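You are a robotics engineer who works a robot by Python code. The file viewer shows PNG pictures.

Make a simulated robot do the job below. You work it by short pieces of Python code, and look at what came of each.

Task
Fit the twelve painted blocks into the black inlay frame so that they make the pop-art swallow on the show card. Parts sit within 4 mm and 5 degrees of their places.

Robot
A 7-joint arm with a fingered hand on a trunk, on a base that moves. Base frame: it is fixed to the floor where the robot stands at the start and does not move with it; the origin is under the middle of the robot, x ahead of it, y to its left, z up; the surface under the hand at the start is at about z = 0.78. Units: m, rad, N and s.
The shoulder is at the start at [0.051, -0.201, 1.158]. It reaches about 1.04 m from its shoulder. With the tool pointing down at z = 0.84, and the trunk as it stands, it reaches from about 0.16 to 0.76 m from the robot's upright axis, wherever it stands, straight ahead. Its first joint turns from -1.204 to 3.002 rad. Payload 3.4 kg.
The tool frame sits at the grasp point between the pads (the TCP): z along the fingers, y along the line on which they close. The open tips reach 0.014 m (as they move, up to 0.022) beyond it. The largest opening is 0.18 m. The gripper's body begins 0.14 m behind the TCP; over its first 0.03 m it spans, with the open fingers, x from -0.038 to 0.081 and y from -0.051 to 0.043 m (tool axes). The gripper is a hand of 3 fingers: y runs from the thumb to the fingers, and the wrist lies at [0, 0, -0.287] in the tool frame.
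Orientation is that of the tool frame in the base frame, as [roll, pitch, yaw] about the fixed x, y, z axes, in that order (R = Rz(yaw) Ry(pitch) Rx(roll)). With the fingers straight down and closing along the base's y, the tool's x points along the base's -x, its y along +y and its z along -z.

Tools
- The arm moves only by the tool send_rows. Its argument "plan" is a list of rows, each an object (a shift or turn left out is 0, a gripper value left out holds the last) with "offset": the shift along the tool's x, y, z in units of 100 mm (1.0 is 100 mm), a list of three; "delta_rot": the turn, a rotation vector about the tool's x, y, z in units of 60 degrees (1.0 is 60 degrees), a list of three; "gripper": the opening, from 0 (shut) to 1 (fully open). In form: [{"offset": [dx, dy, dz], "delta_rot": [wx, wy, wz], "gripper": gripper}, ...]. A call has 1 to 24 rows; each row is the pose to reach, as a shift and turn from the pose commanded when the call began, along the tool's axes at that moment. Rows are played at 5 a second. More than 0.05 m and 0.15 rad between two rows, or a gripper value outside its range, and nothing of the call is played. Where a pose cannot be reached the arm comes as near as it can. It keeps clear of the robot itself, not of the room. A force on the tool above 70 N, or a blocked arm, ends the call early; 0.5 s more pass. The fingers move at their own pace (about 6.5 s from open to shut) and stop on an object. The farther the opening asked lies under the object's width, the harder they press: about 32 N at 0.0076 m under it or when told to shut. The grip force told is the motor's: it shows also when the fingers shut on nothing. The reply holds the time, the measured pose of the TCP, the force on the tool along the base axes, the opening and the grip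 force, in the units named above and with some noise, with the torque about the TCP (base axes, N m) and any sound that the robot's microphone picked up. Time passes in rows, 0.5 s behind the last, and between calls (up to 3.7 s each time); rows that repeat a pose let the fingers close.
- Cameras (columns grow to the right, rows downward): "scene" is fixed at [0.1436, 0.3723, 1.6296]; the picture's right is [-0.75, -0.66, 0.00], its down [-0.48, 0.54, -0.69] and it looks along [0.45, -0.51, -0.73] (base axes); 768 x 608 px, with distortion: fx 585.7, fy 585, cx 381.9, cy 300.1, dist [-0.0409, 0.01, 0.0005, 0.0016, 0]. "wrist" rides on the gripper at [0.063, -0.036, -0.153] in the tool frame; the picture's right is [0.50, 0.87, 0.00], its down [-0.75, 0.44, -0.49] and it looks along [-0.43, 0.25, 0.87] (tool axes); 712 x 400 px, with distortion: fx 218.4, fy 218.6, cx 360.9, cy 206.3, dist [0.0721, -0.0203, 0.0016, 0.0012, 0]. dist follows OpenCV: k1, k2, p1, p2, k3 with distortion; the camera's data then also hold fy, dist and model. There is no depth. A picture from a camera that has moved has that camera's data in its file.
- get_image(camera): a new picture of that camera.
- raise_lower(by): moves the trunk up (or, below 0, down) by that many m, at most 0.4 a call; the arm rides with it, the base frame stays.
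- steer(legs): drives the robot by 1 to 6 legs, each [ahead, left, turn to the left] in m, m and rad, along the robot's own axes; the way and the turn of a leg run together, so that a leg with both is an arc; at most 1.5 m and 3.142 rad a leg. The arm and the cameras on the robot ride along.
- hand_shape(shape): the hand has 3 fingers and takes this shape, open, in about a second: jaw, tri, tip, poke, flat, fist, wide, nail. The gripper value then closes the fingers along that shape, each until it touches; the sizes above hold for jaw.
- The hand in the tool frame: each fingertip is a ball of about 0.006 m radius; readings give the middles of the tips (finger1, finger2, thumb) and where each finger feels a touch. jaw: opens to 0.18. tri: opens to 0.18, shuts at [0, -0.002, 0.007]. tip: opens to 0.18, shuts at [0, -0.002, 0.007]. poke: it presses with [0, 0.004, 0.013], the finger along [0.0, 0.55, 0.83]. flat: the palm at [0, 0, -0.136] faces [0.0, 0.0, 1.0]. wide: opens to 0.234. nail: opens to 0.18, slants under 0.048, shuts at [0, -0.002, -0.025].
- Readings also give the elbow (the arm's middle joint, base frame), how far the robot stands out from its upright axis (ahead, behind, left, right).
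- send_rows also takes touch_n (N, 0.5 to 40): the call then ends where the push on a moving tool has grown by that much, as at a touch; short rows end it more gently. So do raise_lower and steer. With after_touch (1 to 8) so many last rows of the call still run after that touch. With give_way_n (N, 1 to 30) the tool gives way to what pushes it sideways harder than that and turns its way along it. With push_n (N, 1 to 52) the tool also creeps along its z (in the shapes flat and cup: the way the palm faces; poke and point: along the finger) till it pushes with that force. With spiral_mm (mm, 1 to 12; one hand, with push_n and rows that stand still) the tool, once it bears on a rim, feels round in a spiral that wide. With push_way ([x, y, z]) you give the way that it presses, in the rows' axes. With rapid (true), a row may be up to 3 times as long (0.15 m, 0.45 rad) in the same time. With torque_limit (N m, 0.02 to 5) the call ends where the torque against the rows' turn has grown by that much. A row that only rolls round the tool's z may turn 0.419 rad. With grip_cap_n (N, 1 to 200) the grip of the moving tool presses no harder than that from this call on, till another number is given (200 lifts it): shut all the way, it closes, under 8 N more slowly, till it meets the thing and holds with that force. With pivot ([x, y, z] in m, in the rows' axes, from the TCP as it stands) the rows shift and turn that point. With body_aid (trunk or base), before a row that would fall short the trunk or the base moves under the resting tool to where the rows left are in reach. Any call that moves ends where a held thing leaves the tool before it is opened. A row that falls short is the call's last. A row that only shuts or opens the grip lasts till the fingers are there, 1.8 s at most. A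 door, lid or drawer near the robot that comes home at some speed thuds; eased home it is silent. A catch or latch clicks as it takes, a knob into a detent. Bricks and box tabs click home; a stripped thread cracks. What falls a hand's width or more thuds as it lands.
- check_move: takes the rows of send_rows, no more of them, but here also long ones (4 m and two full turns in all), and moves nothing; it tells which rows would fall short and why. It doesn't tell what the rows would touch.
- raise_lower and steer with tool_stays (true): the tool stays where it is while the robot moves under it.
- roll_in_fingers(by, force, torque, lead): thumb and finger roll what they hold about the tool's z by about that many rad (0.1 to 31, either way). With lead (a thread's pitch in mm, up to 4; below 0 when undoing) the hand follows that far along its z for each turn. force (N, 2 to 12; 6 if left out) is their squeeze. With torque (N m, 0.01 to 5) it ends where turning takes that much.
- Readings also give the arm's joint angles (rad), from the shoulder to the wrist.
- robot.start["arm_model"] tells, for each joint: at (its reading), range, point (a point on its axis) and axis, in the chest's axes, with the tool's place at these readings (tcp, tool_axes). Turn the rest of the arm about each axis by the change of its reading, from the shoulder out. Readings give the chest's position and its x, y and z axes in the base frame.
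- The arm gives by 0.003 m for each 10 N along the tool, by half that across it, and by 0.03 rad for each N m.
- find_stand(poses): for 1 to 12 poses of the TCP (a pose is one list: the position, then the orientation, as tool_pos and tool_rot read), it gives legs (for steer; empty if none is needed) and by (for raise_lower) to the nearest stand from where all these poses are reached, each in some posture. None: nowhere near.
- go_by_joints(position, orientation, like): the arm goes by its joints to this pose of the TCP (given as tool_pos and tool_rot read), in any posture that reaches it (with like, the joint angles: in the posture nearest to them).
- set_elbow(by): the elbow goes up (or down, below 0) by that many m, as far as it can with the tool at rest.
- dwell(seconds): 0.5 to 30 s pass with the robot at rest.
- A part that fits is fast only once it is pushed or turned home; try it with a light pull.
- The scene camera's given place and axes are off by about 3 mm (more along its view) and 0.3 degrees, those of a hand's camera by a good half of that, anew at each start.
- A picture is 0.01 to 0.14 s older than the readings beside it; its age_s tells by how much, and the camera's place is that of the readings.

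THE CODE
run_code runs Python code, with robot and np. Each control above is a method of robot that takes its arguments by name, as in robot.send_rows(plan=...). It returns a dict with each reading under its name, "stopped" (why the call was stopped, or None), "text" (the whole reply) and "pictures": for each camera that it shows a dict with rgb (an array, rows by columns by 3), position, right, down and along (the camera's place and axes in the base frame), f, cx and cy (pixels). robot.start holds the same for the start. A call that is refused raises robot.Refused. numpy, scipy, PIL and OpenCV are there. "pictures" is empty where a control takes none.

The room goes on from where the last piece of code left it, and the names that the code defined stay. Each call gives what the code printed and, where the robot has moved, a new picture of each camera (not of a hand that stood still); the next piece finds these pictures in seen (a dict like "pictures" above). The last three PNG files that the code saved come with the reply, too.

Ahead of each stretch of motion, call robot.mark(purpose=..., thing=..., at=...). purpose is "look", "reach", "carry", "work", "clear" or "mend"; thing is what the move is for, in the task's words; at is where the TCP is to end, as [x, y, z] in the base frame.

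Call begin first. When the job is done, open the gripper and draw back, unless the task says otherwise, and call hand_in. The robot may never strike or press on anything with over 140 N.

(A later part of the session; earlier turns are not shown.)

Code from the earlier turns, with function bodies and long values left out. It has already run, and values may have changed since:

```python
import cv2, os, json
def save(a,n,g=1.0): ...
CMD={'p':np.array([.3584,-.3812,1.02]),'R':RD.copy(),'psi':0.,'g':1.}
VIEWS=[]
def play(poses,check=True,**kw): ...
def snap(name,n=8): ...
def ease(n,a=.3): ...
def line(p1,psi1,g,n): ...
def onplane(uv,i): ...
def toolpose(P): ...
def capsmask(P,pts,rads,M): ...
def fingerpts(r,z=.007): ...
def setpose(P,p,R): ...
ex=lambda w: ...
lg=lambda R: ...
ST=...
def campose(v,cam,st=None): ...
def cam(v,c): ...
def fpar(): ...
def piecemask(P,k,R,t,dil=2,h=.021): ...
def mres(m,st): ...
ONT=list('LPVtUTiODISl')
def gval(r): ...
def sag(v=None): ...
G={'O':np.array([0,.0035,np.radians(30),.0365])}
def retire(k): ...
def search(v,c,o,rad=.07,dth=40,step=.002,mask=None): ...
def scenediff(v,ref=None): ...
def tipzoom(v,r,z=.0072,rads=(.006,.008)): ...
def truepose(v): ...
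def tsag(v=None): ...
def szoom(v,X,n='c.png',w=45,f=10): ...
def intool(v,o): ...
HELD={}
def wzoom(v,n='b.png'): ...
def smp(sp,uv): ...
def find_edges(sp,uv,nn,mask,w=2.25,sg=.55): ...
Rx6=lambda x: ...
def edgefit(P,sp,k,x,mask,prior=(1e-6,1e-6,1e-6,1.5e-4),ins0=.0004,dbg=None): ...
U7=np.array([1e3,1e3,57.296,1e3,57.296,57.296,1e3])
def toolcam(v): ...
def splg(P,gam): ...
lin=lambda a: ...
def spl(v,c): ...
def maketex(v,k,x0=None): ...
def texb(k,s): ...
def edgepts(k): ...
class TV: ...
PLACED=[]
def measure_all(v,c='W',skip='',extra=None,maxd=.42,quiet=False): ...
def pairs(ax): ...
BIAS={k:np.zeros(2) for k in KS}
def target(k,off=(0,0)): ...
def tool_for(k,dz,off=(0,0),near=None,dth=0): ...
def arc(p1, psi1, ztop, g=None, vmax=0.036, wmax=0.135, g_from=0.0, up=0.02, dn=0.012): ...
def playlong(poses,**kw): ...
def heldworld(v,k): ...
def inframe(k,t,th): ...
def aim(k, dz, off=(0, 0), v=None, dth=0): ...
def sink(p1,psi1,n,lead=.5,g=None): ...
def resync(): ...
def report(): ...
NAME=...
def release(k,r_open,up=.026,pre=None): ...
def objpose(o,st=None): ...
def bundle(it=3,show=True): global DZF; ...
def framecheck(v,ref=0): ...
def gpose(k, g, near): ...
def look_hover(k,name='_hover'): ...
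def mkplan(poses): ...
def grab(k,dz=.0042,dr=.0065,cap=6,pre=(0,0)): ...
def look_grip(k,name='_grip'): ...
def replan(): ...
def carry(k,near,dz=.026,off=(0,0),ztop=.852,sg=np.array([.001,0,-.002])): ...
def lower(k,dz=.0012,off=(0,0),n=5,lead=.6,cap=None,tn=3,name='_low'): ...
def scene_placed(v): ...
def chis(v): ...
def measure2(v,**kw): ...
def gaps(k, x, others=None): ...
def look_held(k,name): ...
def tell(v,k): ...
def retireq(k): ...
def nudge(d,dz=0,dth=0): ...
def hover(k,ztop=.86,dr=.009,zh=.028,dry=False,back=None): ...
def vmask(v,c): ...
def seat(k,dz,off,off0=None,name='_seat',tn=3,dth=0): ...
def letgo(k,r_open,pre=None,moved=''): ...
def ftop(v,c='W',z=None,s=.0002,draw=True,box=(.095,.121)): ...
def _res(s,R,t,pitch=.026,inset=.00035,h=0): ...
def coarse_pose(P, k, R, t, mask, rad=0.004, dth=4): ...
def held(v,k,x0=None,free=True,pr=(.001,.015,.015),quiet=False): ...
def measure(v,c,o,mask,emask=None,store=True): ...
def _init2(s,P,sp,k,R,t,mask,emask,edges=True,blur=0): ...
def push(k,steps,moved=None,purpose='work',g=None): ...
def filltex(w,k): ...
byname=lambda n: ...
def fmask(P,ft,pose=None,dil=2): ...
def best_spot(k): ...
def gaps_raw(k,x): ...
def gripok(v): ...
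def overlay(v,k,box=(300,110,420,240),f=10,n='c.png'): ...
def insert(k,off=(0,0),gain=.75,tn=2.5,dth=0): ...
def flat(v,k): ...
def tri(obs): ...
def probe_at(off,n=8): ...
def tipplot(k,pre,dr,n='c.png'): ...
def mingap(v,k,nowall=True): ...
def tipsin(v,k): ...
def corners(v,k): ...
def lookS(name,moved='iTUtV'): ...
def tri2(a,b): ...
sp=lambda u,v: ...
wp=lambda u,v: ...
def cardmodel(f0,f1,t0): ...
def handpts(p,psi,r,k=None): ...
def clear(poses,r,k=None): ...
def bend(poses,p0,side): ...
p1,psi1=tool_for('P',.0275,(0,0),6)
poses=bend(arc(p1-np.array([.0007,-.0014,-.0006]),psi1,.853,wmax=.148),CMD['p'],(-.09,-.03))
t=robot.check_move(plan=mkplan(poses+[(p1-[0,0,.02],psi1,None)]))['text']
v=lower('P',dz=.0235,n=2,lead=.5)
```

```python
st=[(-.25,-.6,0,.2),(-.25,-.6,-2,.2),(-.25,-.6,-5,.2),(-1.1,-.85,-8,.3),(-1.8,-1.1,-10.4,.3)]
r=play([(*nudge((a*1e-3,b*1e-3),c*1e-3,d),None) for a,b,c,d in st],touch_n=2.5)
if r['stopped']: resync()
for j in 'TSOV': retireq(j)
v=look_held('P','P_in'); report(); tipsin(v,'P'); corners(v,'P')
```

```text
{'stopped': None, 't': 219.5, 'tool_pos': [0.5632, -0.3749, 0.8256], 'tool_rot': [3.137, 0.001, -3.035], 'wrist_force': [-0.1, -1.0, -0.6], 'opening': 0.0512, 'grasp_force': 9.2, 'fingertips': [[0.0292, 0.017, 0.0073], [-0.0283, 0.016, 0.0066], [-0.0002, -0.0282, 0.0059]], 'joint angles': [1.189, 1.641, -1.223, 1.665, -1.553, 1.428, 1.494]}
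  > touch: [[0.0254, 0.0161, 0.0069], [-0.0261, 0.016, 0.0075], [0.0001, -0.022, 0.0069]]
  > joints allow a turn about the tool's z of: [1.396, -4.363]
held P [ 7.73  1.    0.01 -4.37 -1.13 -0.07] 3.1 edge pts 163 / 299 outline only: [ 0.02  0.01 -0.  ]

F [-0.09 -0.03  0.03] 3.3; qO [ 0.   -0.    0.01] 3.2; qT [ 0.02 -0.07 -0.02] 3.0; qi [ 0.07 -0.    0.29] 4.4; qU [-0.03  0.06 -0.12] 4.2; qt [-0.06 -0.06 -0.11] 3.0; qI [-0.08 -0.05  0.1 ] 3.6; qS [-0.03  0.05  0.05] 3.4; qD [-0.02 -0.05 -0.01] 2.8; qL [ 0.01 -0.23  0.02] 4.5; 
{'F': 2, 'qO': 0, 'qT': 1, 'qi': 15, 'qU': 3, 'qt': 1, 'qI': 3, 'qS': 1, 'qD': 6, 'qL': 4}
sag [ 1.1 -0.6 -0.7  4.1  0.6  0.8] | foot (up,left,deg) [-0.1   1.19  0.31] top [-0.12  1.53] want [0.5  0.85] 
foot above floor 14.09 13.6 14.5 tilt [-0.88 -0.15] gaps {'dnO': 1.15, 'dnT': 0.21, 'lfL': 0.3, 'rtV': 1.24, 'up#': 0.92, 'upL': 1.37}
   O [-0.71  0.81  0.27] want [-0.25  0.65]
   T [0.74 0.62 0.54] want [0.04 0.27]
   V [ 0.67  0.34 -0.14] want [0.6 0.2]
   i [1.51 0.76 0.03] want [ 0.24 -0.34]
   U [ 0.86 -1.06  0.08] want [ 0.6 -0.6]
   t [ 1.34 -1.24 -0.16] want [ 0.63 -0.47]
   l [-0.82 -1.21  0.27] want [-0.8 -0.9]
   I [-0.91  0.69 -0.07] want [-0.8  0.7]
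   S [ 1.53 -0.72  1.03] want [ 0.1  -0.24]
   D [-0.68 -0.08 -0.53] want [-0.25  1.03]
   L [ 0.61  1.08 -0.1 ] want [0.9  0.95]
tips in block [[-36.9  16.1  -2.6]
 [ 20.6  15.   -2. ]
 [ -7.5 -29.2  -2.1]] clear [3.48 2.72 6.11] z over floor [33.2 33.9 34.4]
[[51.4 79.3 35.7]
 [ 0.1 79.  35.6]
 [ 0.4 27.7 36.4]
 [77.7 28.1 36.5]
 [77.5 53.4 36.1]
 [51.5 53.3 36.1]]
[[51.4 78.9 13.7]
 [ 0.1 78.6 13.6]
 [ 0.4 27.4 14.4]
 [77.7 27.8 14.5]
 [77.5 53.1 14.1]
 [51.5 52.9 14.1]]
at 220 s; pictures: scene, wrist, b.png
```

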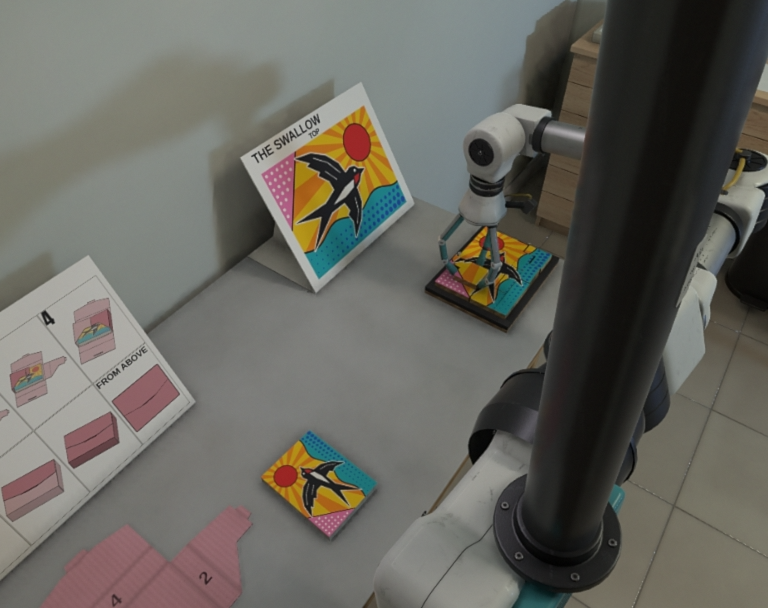

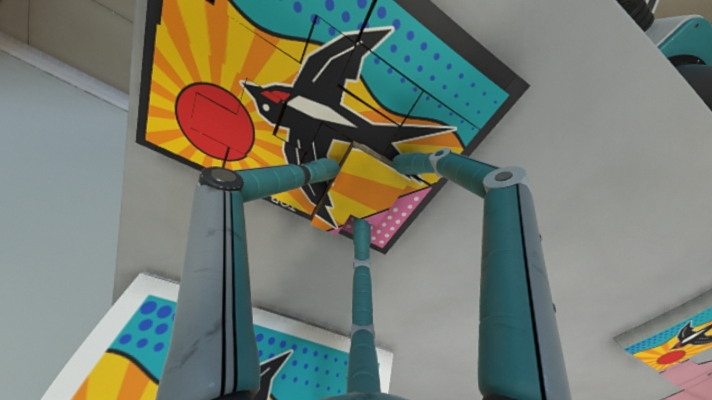

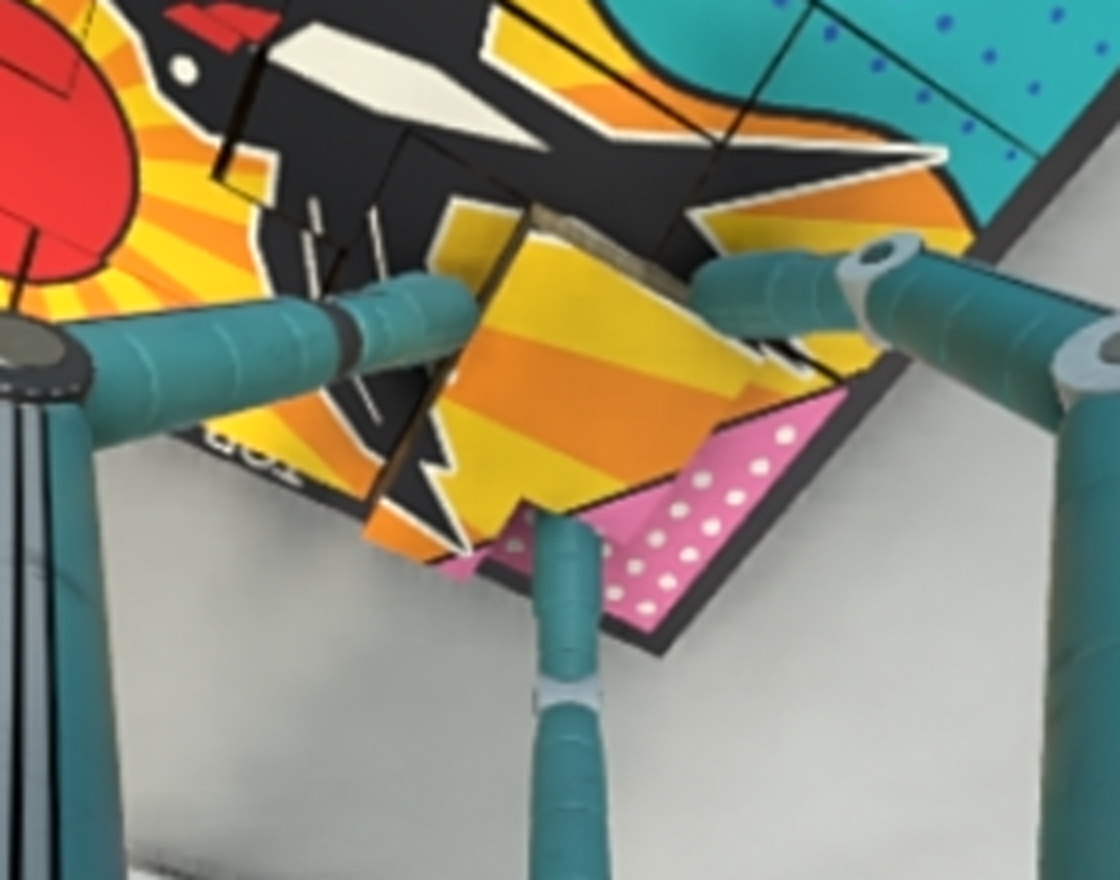

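```python
v=letgo('P',.0415,pre=nudge((-.0013,-.0004),-.0006,0),moved='TSOVLD'); flat(v,'P'); print(v['r']['text'])
```

```text
{'stopped': None, 't': 220.9, 'tool_pos': [0.5603, -0.3767, 0.8256], 'tool_rot': [3.137, 0.001, -3.035], 'wrist_force': [0.4, 0.4, 0.2], 'opening': 0.0717, 'grasp_force': 0.1, 'fingertips': [[0.0359, 0.0209, 0.0075], [-0.0369, 0.0208, 0.007], [-0.0008, -0.0403, 0.0069]], 'joint angles': [1.185, 1.648, -1.225, 1.667, -1.55, 1.421, 1.491]}
  > joints allow a turn about the tool's z of: [1.396, -4.363]

F [-0.09  0.08  0.01] 3.1; qO [0.01 0.   0.02] 3.3; qT [-0.01  0.   -0.  ] 3.0; qV [0.01 0.02 0.01] 3.6; qi [0.1  0.01 0.02] 4.3; qU [ 0.01  0.04 -0.13] 4.1; qt [-0.04 -0.04 -0.08] 2.7; qI [-0.07  0.02  0.11] 3.8; qS [-0.03  0.03 -0.01] 3.3; qD [-0.01  0.01  0.  ] 2.7; qL [-0.01  0.    0.08] 4.4; qP [ 0.03  0.01 -0.06] 3.4; 
{'F': 3, 'qO': 2, 'qT': 1, 'qV': 1, 'qi': 6, 'qU': 2, 'qt': 1, 'qI': 2, 'qS': 1, 'qD': 8, 'qL': 1, 'qP': 2}
   O [-1.28  0.7   0.09] want [-0.25  0.65]
   T [-0.12  0.56  1.13] want [0.04 0.27]
   V [ 0.8   0.37 -0.04] want [0.6 0.2]
   i [1.53 0.78 0.04] want [ 0.24 -0.34]
   U [ 0.87 -1.04  0.06] want [ 0.6 -0.6]
   t [ 1.34 -1.23 -0.16] want [ 0.63 -0.47]
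   l [-0.81 -1.2   0.28] want [-0.8 -0.9]
   I [-0.91  0.69 -0.07] want [-0.8  0.7]
   S [ 1.41 -0.8   1.19] want [ 0.1  -0.24]
   D [-0.73 -0.1  -0.47] want [-0.25  1.03]
   L [ 0.62  0.97 -0.13] want [0.9  0.95]
   P [-1.51  1.    0.64] want [0.5  0.85]
  flat? P dz,tilt [0.96 0.04 0.33]
t: 220.9
tool_pos: [0.5603, -0.3767, 0.8256]
tool_rot: [3.137, 0.001, -3.035]
wrist_force: [0.4, 0.4, 0.2]
torque: [0.0, 0.01, 0.05]
opening: 0.0717
grasp_force: 0.1
shape: jaw
fingertips: [[0.0359, 0.0209, 0.0075], [-0.0369, 0.0208, 0.007], [-0.0008, -0.0403, 0.0069]]
joint angles: [1.185, 1.648, -1.225, 1.667, -1.55, 1.421, 1.491]
elbow: [0.2073, -0.4151, 1.1686]
joints allow a turn about the tool's z of: [1.396, -4.363]
trunk travel left (down, up): [-0.267, 0.276]
robot x, y, heading: [0.1512, 0.1744, -0.004]
stands out: [0.481, 0.291, 0.269, 0.677]
chest position: [0.1827, 0.1651, 1.1599]
chest axes: [[0.9943, 0.0021, -0.1064], [-0.0014, 1.0, 0.0066], [0.1064, -0.0064, 0.9943]]
at 221 s; pictures: scene, wrist, b.png
```

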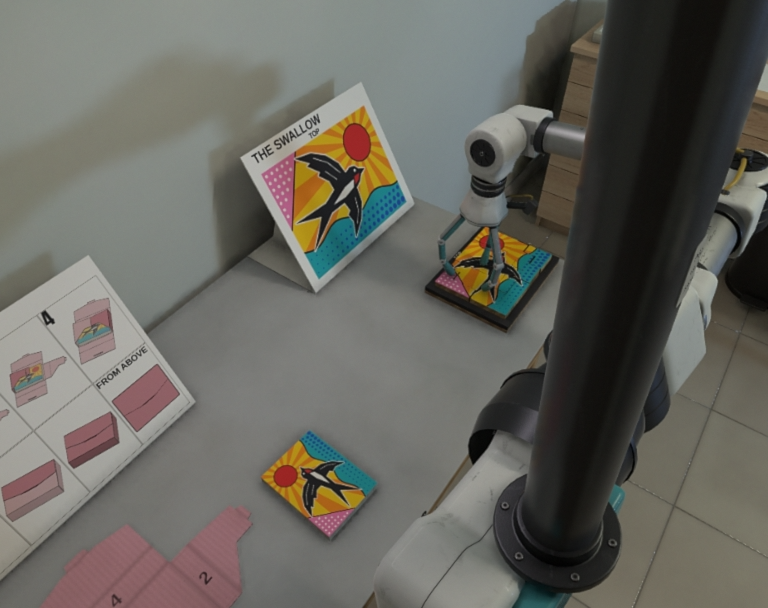

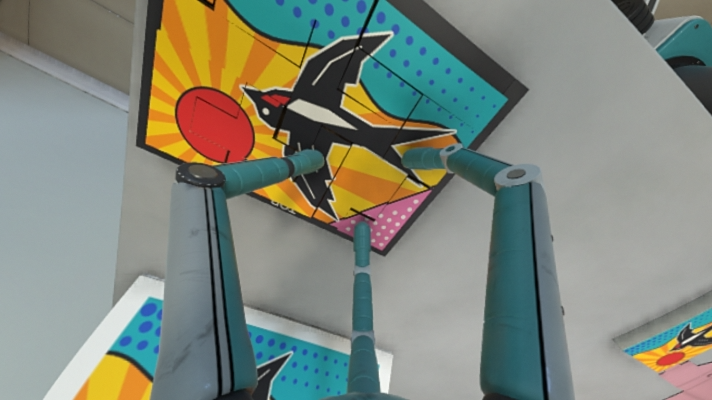

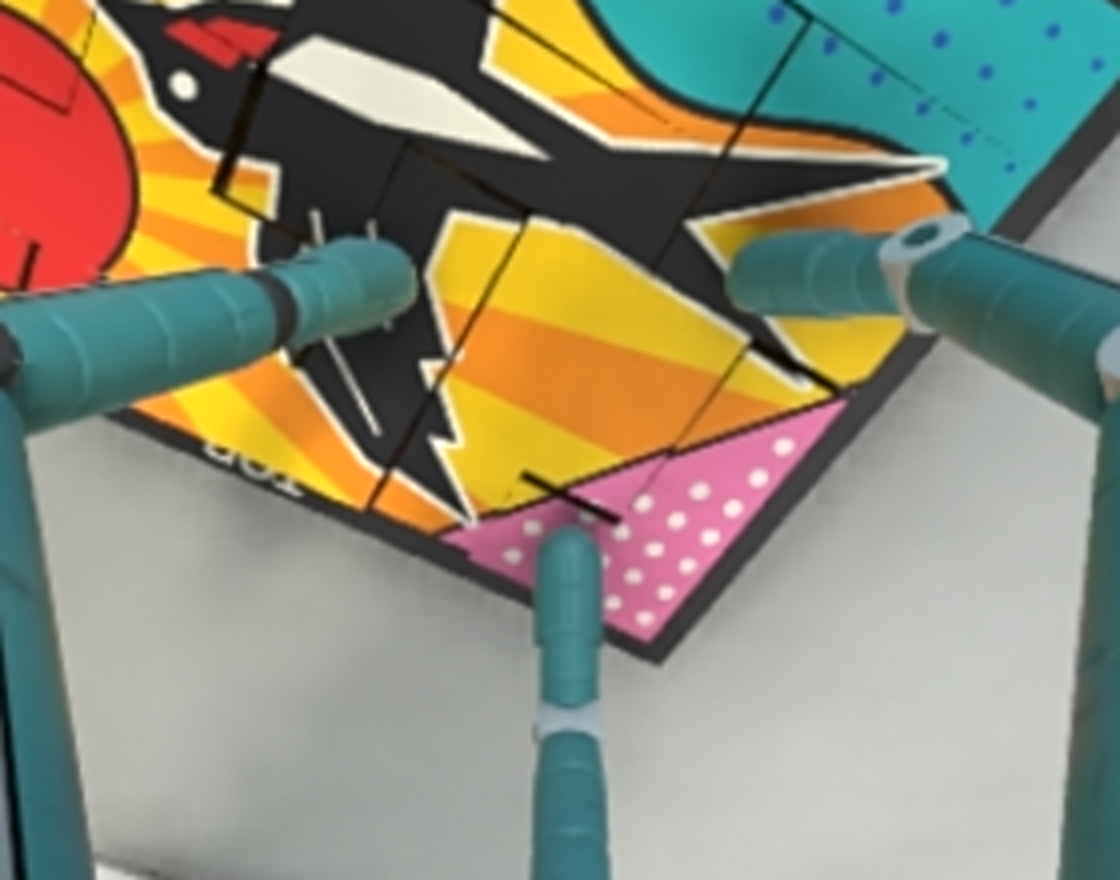

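```python
p0=CMD['p'].copy(); p1=p0+[0,0,.135]
robot.mark(purpose='clear',thing='finished swallow picture in the inlay frame',at=p1.tolist())
r=play([(p0+s*(p1-p0),CMD['psi'],.7) for s in ease(8)])
v=snap('final',12); measure2(v); report(); print('frame',(ST['F'][:3]*U7[:3]).round(1))
for k in PLACED:
    try: flat(v,k)
    except Exception as e: print(k,e)
a=ftop(v,'W'); b=ftop(v,'S')
if a is not None: save(np.hstack([a,b]),'a.png',1.3)
s0=VIEWS[0]['S']['rgb']; save(np.hstack([s0,v['S']['rgb']]),'b.png',1.2)
```

```text
{'stopped': None, 't': 223.3, 'tool_pos': [0.5611, -0.3772, 0.9599], 'tool_rot': [3.137, 0.001, -3.035], 'wrist_force': [0.3, 0.3, -0.2], 'opening': 0.1285, 'grasp_force': 0.1, 'fingertips': [[0.0607, 0.0348, 0.0082], [-0.0601, 0.0344, 0.0081], [0.0, -0.0686, 0.0075]], 'joint angles': [1.306, 1.628, -0.983, 1.644, -1.536, 1.784, 1.492]}
  > joints allow a turn about the tool's z of: [1.396, -4.363]

F [-0.02 -0.01  0.05] 2.6; qO [-0.06  0.06  0.07] 3.4; qT [-0.01  0.03  0.04] 2.7; qV [ 0.   -0.01 -0.08] 3.2; qi [-0.04 -0.01  0.43] 4.4; qU [ 0.06 -0.01 -0.01] 3.8; qt [ 0.06 -0.07 -0.01] 3.4; ql [0.03 0.09 0.16] 1.9; qI [-0.04  0.07  0.06] 3.2; qS [ 0.07 -0.03 -0.04] 3.0; qD [0.02 0.04 0.04] 2.7; qL [ 0.03 -0.05  0.08] 4.8; qP [-0.    0.04  0.03] 3.8; 
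{'F': 5, 'qO': 4, 'qT': 1, 'qV': 2, 'qi': 13, 'qU': 2, 'qt': 4, 'ql': 3, 'qI': 1, 'qS': 2, 'qD': 2, 'qL': 1, 'qP': 2}
   O [-1.31  0.75  0.15] want [-0.25  0.65]
   T [-0.13  0.57  1.18] want [0.04 0.27]
   V [ 0.79  0.39 -0.08] want [0.6 0.2]
   i [1.53 0.78 0.06] want [ 0.24 -0.34]
   U [ 0.88 -1.04  0.07] want [ 0.6 -0.6]
   t [ 1.35 -1.23 -0.16] want [ 0.63 -0.47]
   l [-0.8  -1.2   0.28] want [-0.8 -0.9]
   I [-0.92  0.7  -0.06] want [-0.8  0.7]
   S [ 1.41 -0.81  1.2 ] want [ 0.1  -0.24]
   D [-0.73 -0.07 -0.45] want [-0.25  1.03]
   L [ 0.61  0.97 -0.08] want [0.9  0.95]
   P [-1.53  1.04  0.65] want [0.5  0.85]
frame [ 541.9 -428.6    5.7]
  flat? O dz,tilt [-0.05 -1.22 -1.4 ]
  flat? T dz,tilt [-0.77 -0.55  0.63]
  flat? V dz,tilt [0.63 0.81 0.25]
  flat? i dz,tilt [ 2.29  1.09 -1.8 ]
  flat? U dz,tilt [ 0.01  0.32 -0.77]
  flat? t dz,tilt [-0.71  1.04 -1.37]
  flat? l dz,tilt [-1.71  0.09 -0.63]
  flat? I dz,tilt [-0.8   0.98  0.25]
  flat? S dz,tilt [-0.64 -0.1   0.04]
  flat? D dz,tilt [-1.74 -0.16  0.22]
  flat? L dz,tilt [ 0.18 -1.07  0.23]
  flat? P dz,tilt [ 0.23 -0.38 -0.62]
at 223 s; pictures: scene, wrist, b.png
```

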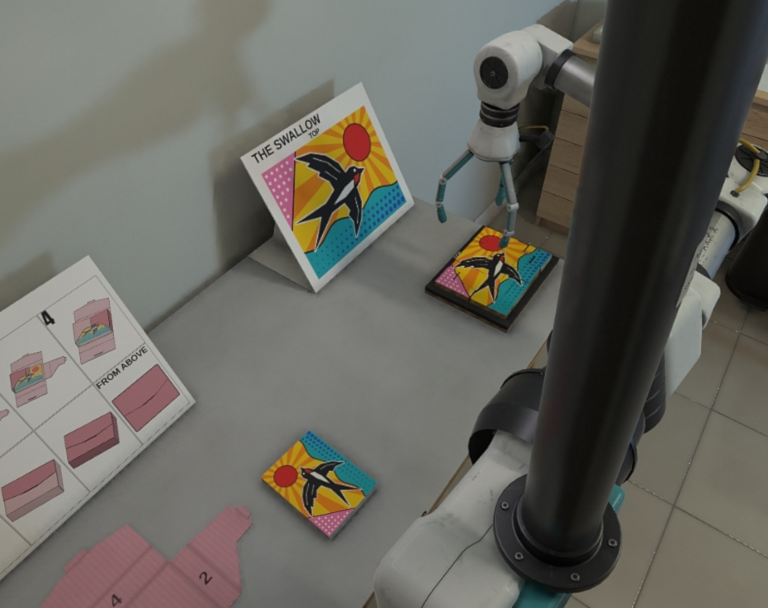

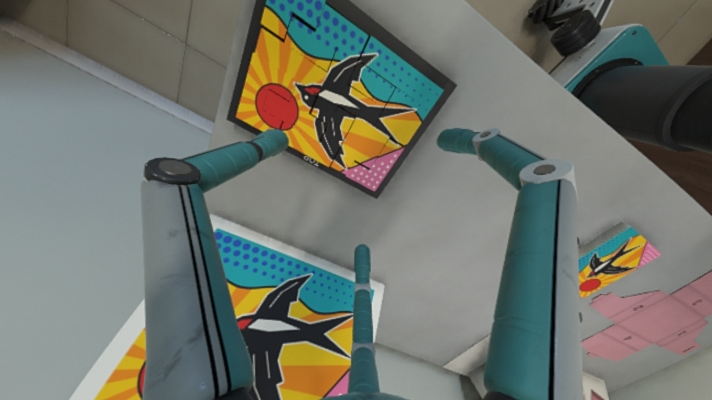

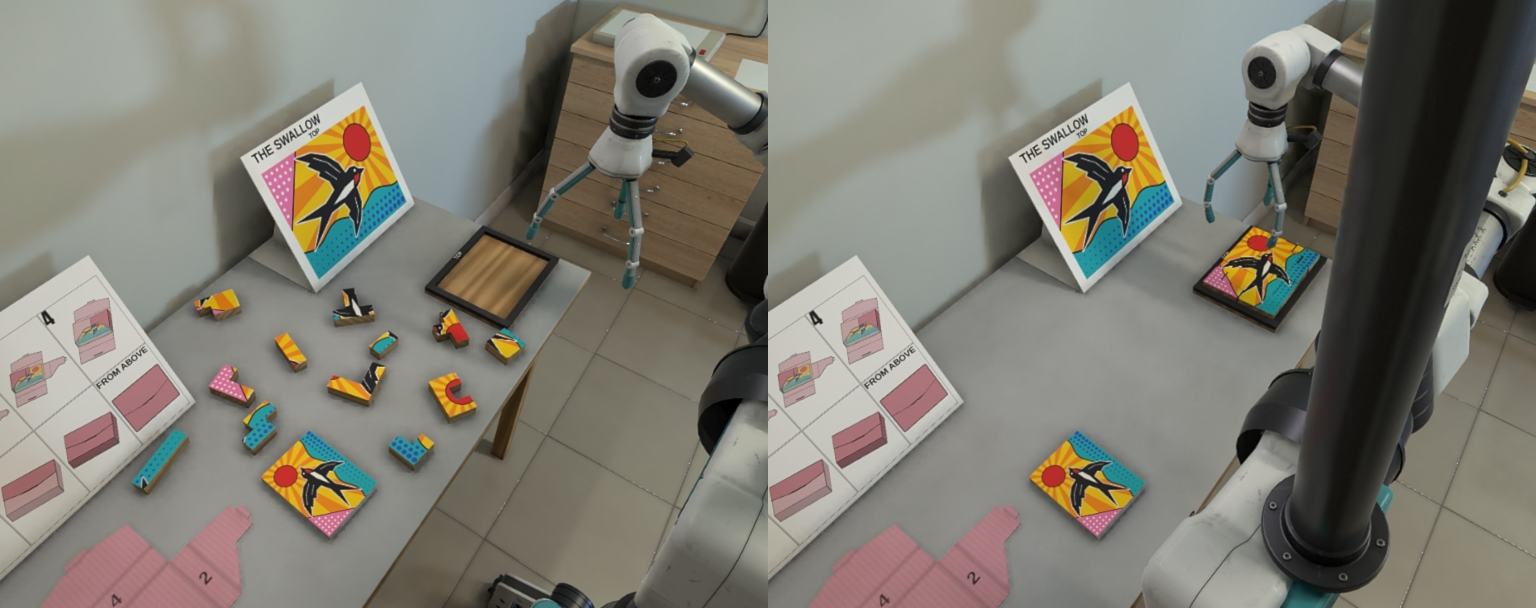

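```python
save(ftop(v,'W',draw=False),'d.png',1.0)
save(cv2.resize(v['S']['rgb'][210:345,415:570],None,fx=8,fy=8,interpolation=cv2.INTER_CUBIC),'e.png',1.6)
for nm in ('P_open','S_push'):
    vv=[x for x in VIEWS if x['name']==nm][0]; print(nm); flat(vv,'i')
```

```text
P_open
  flat? i dz,tilt [ 0.98  0.51 -1.5 ]
S_push
  flat? i dz,tilt [ 0.41 -0.65  1.11]
at 223 s; pictures: d.png, e.png
```

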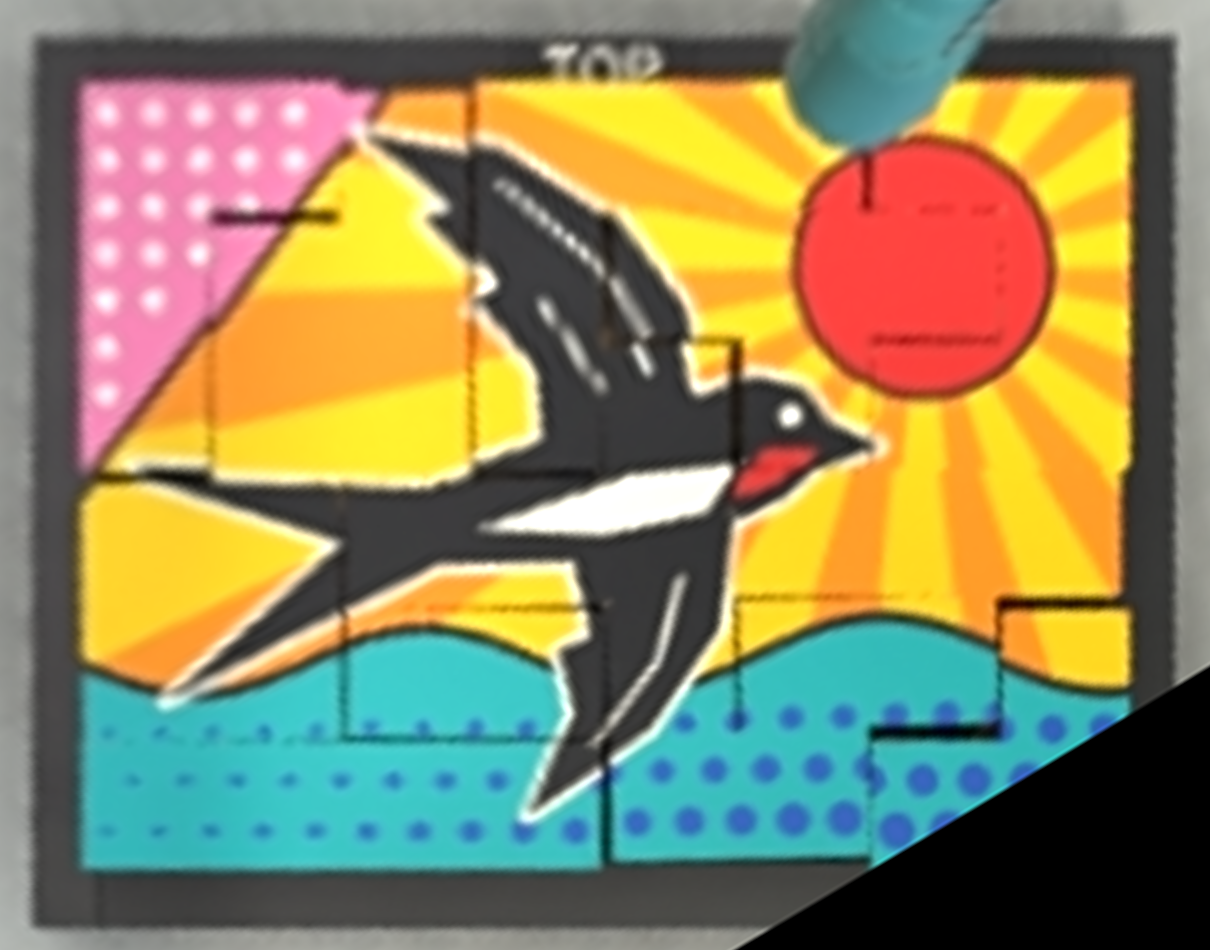

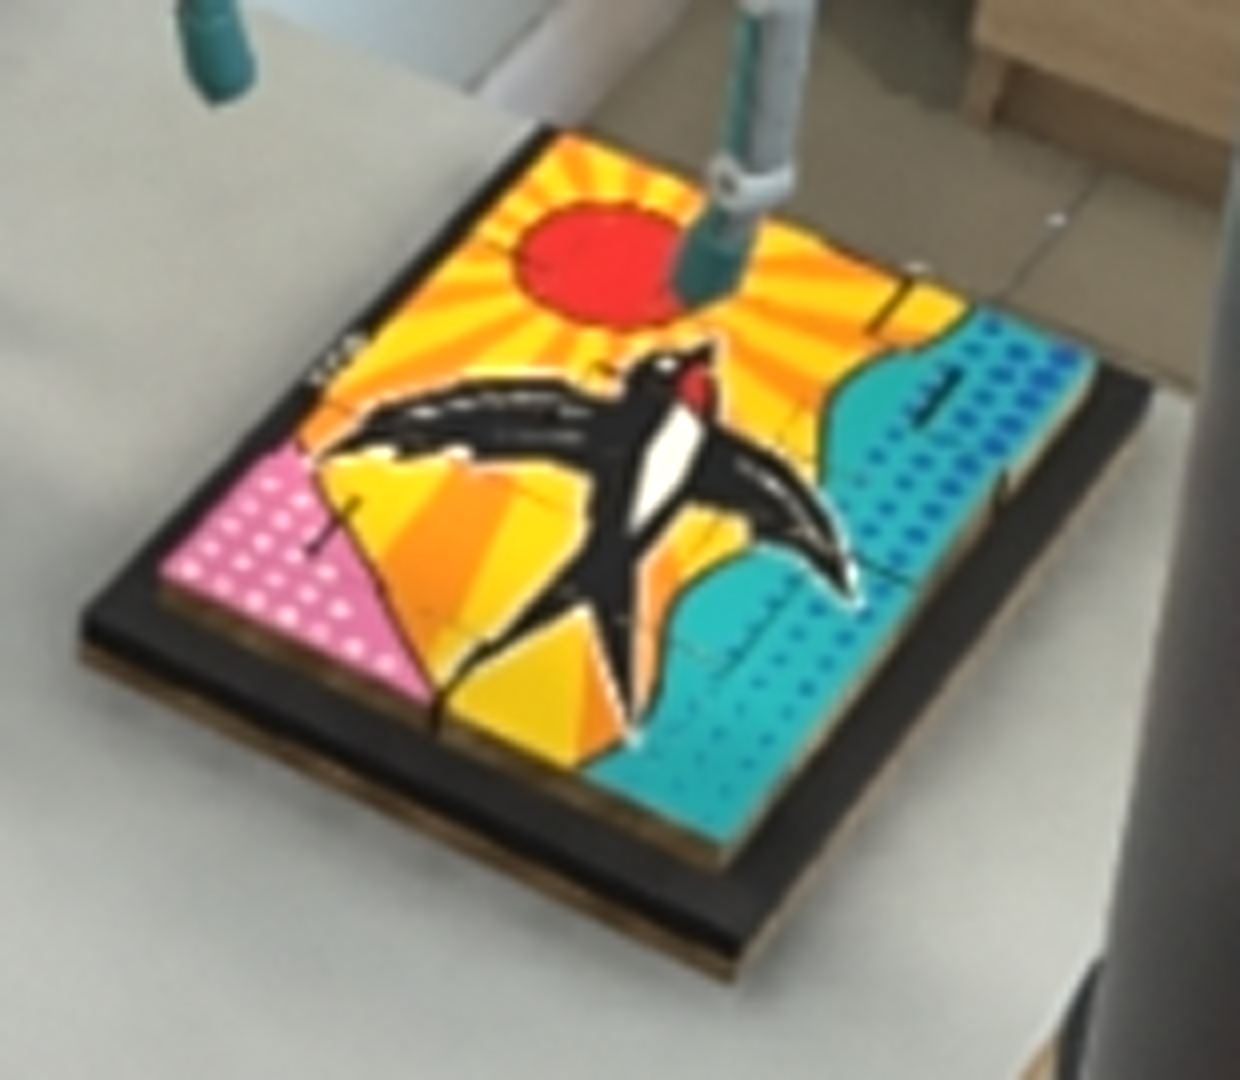

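Request:
hand_in()

```text
Handed in.
```

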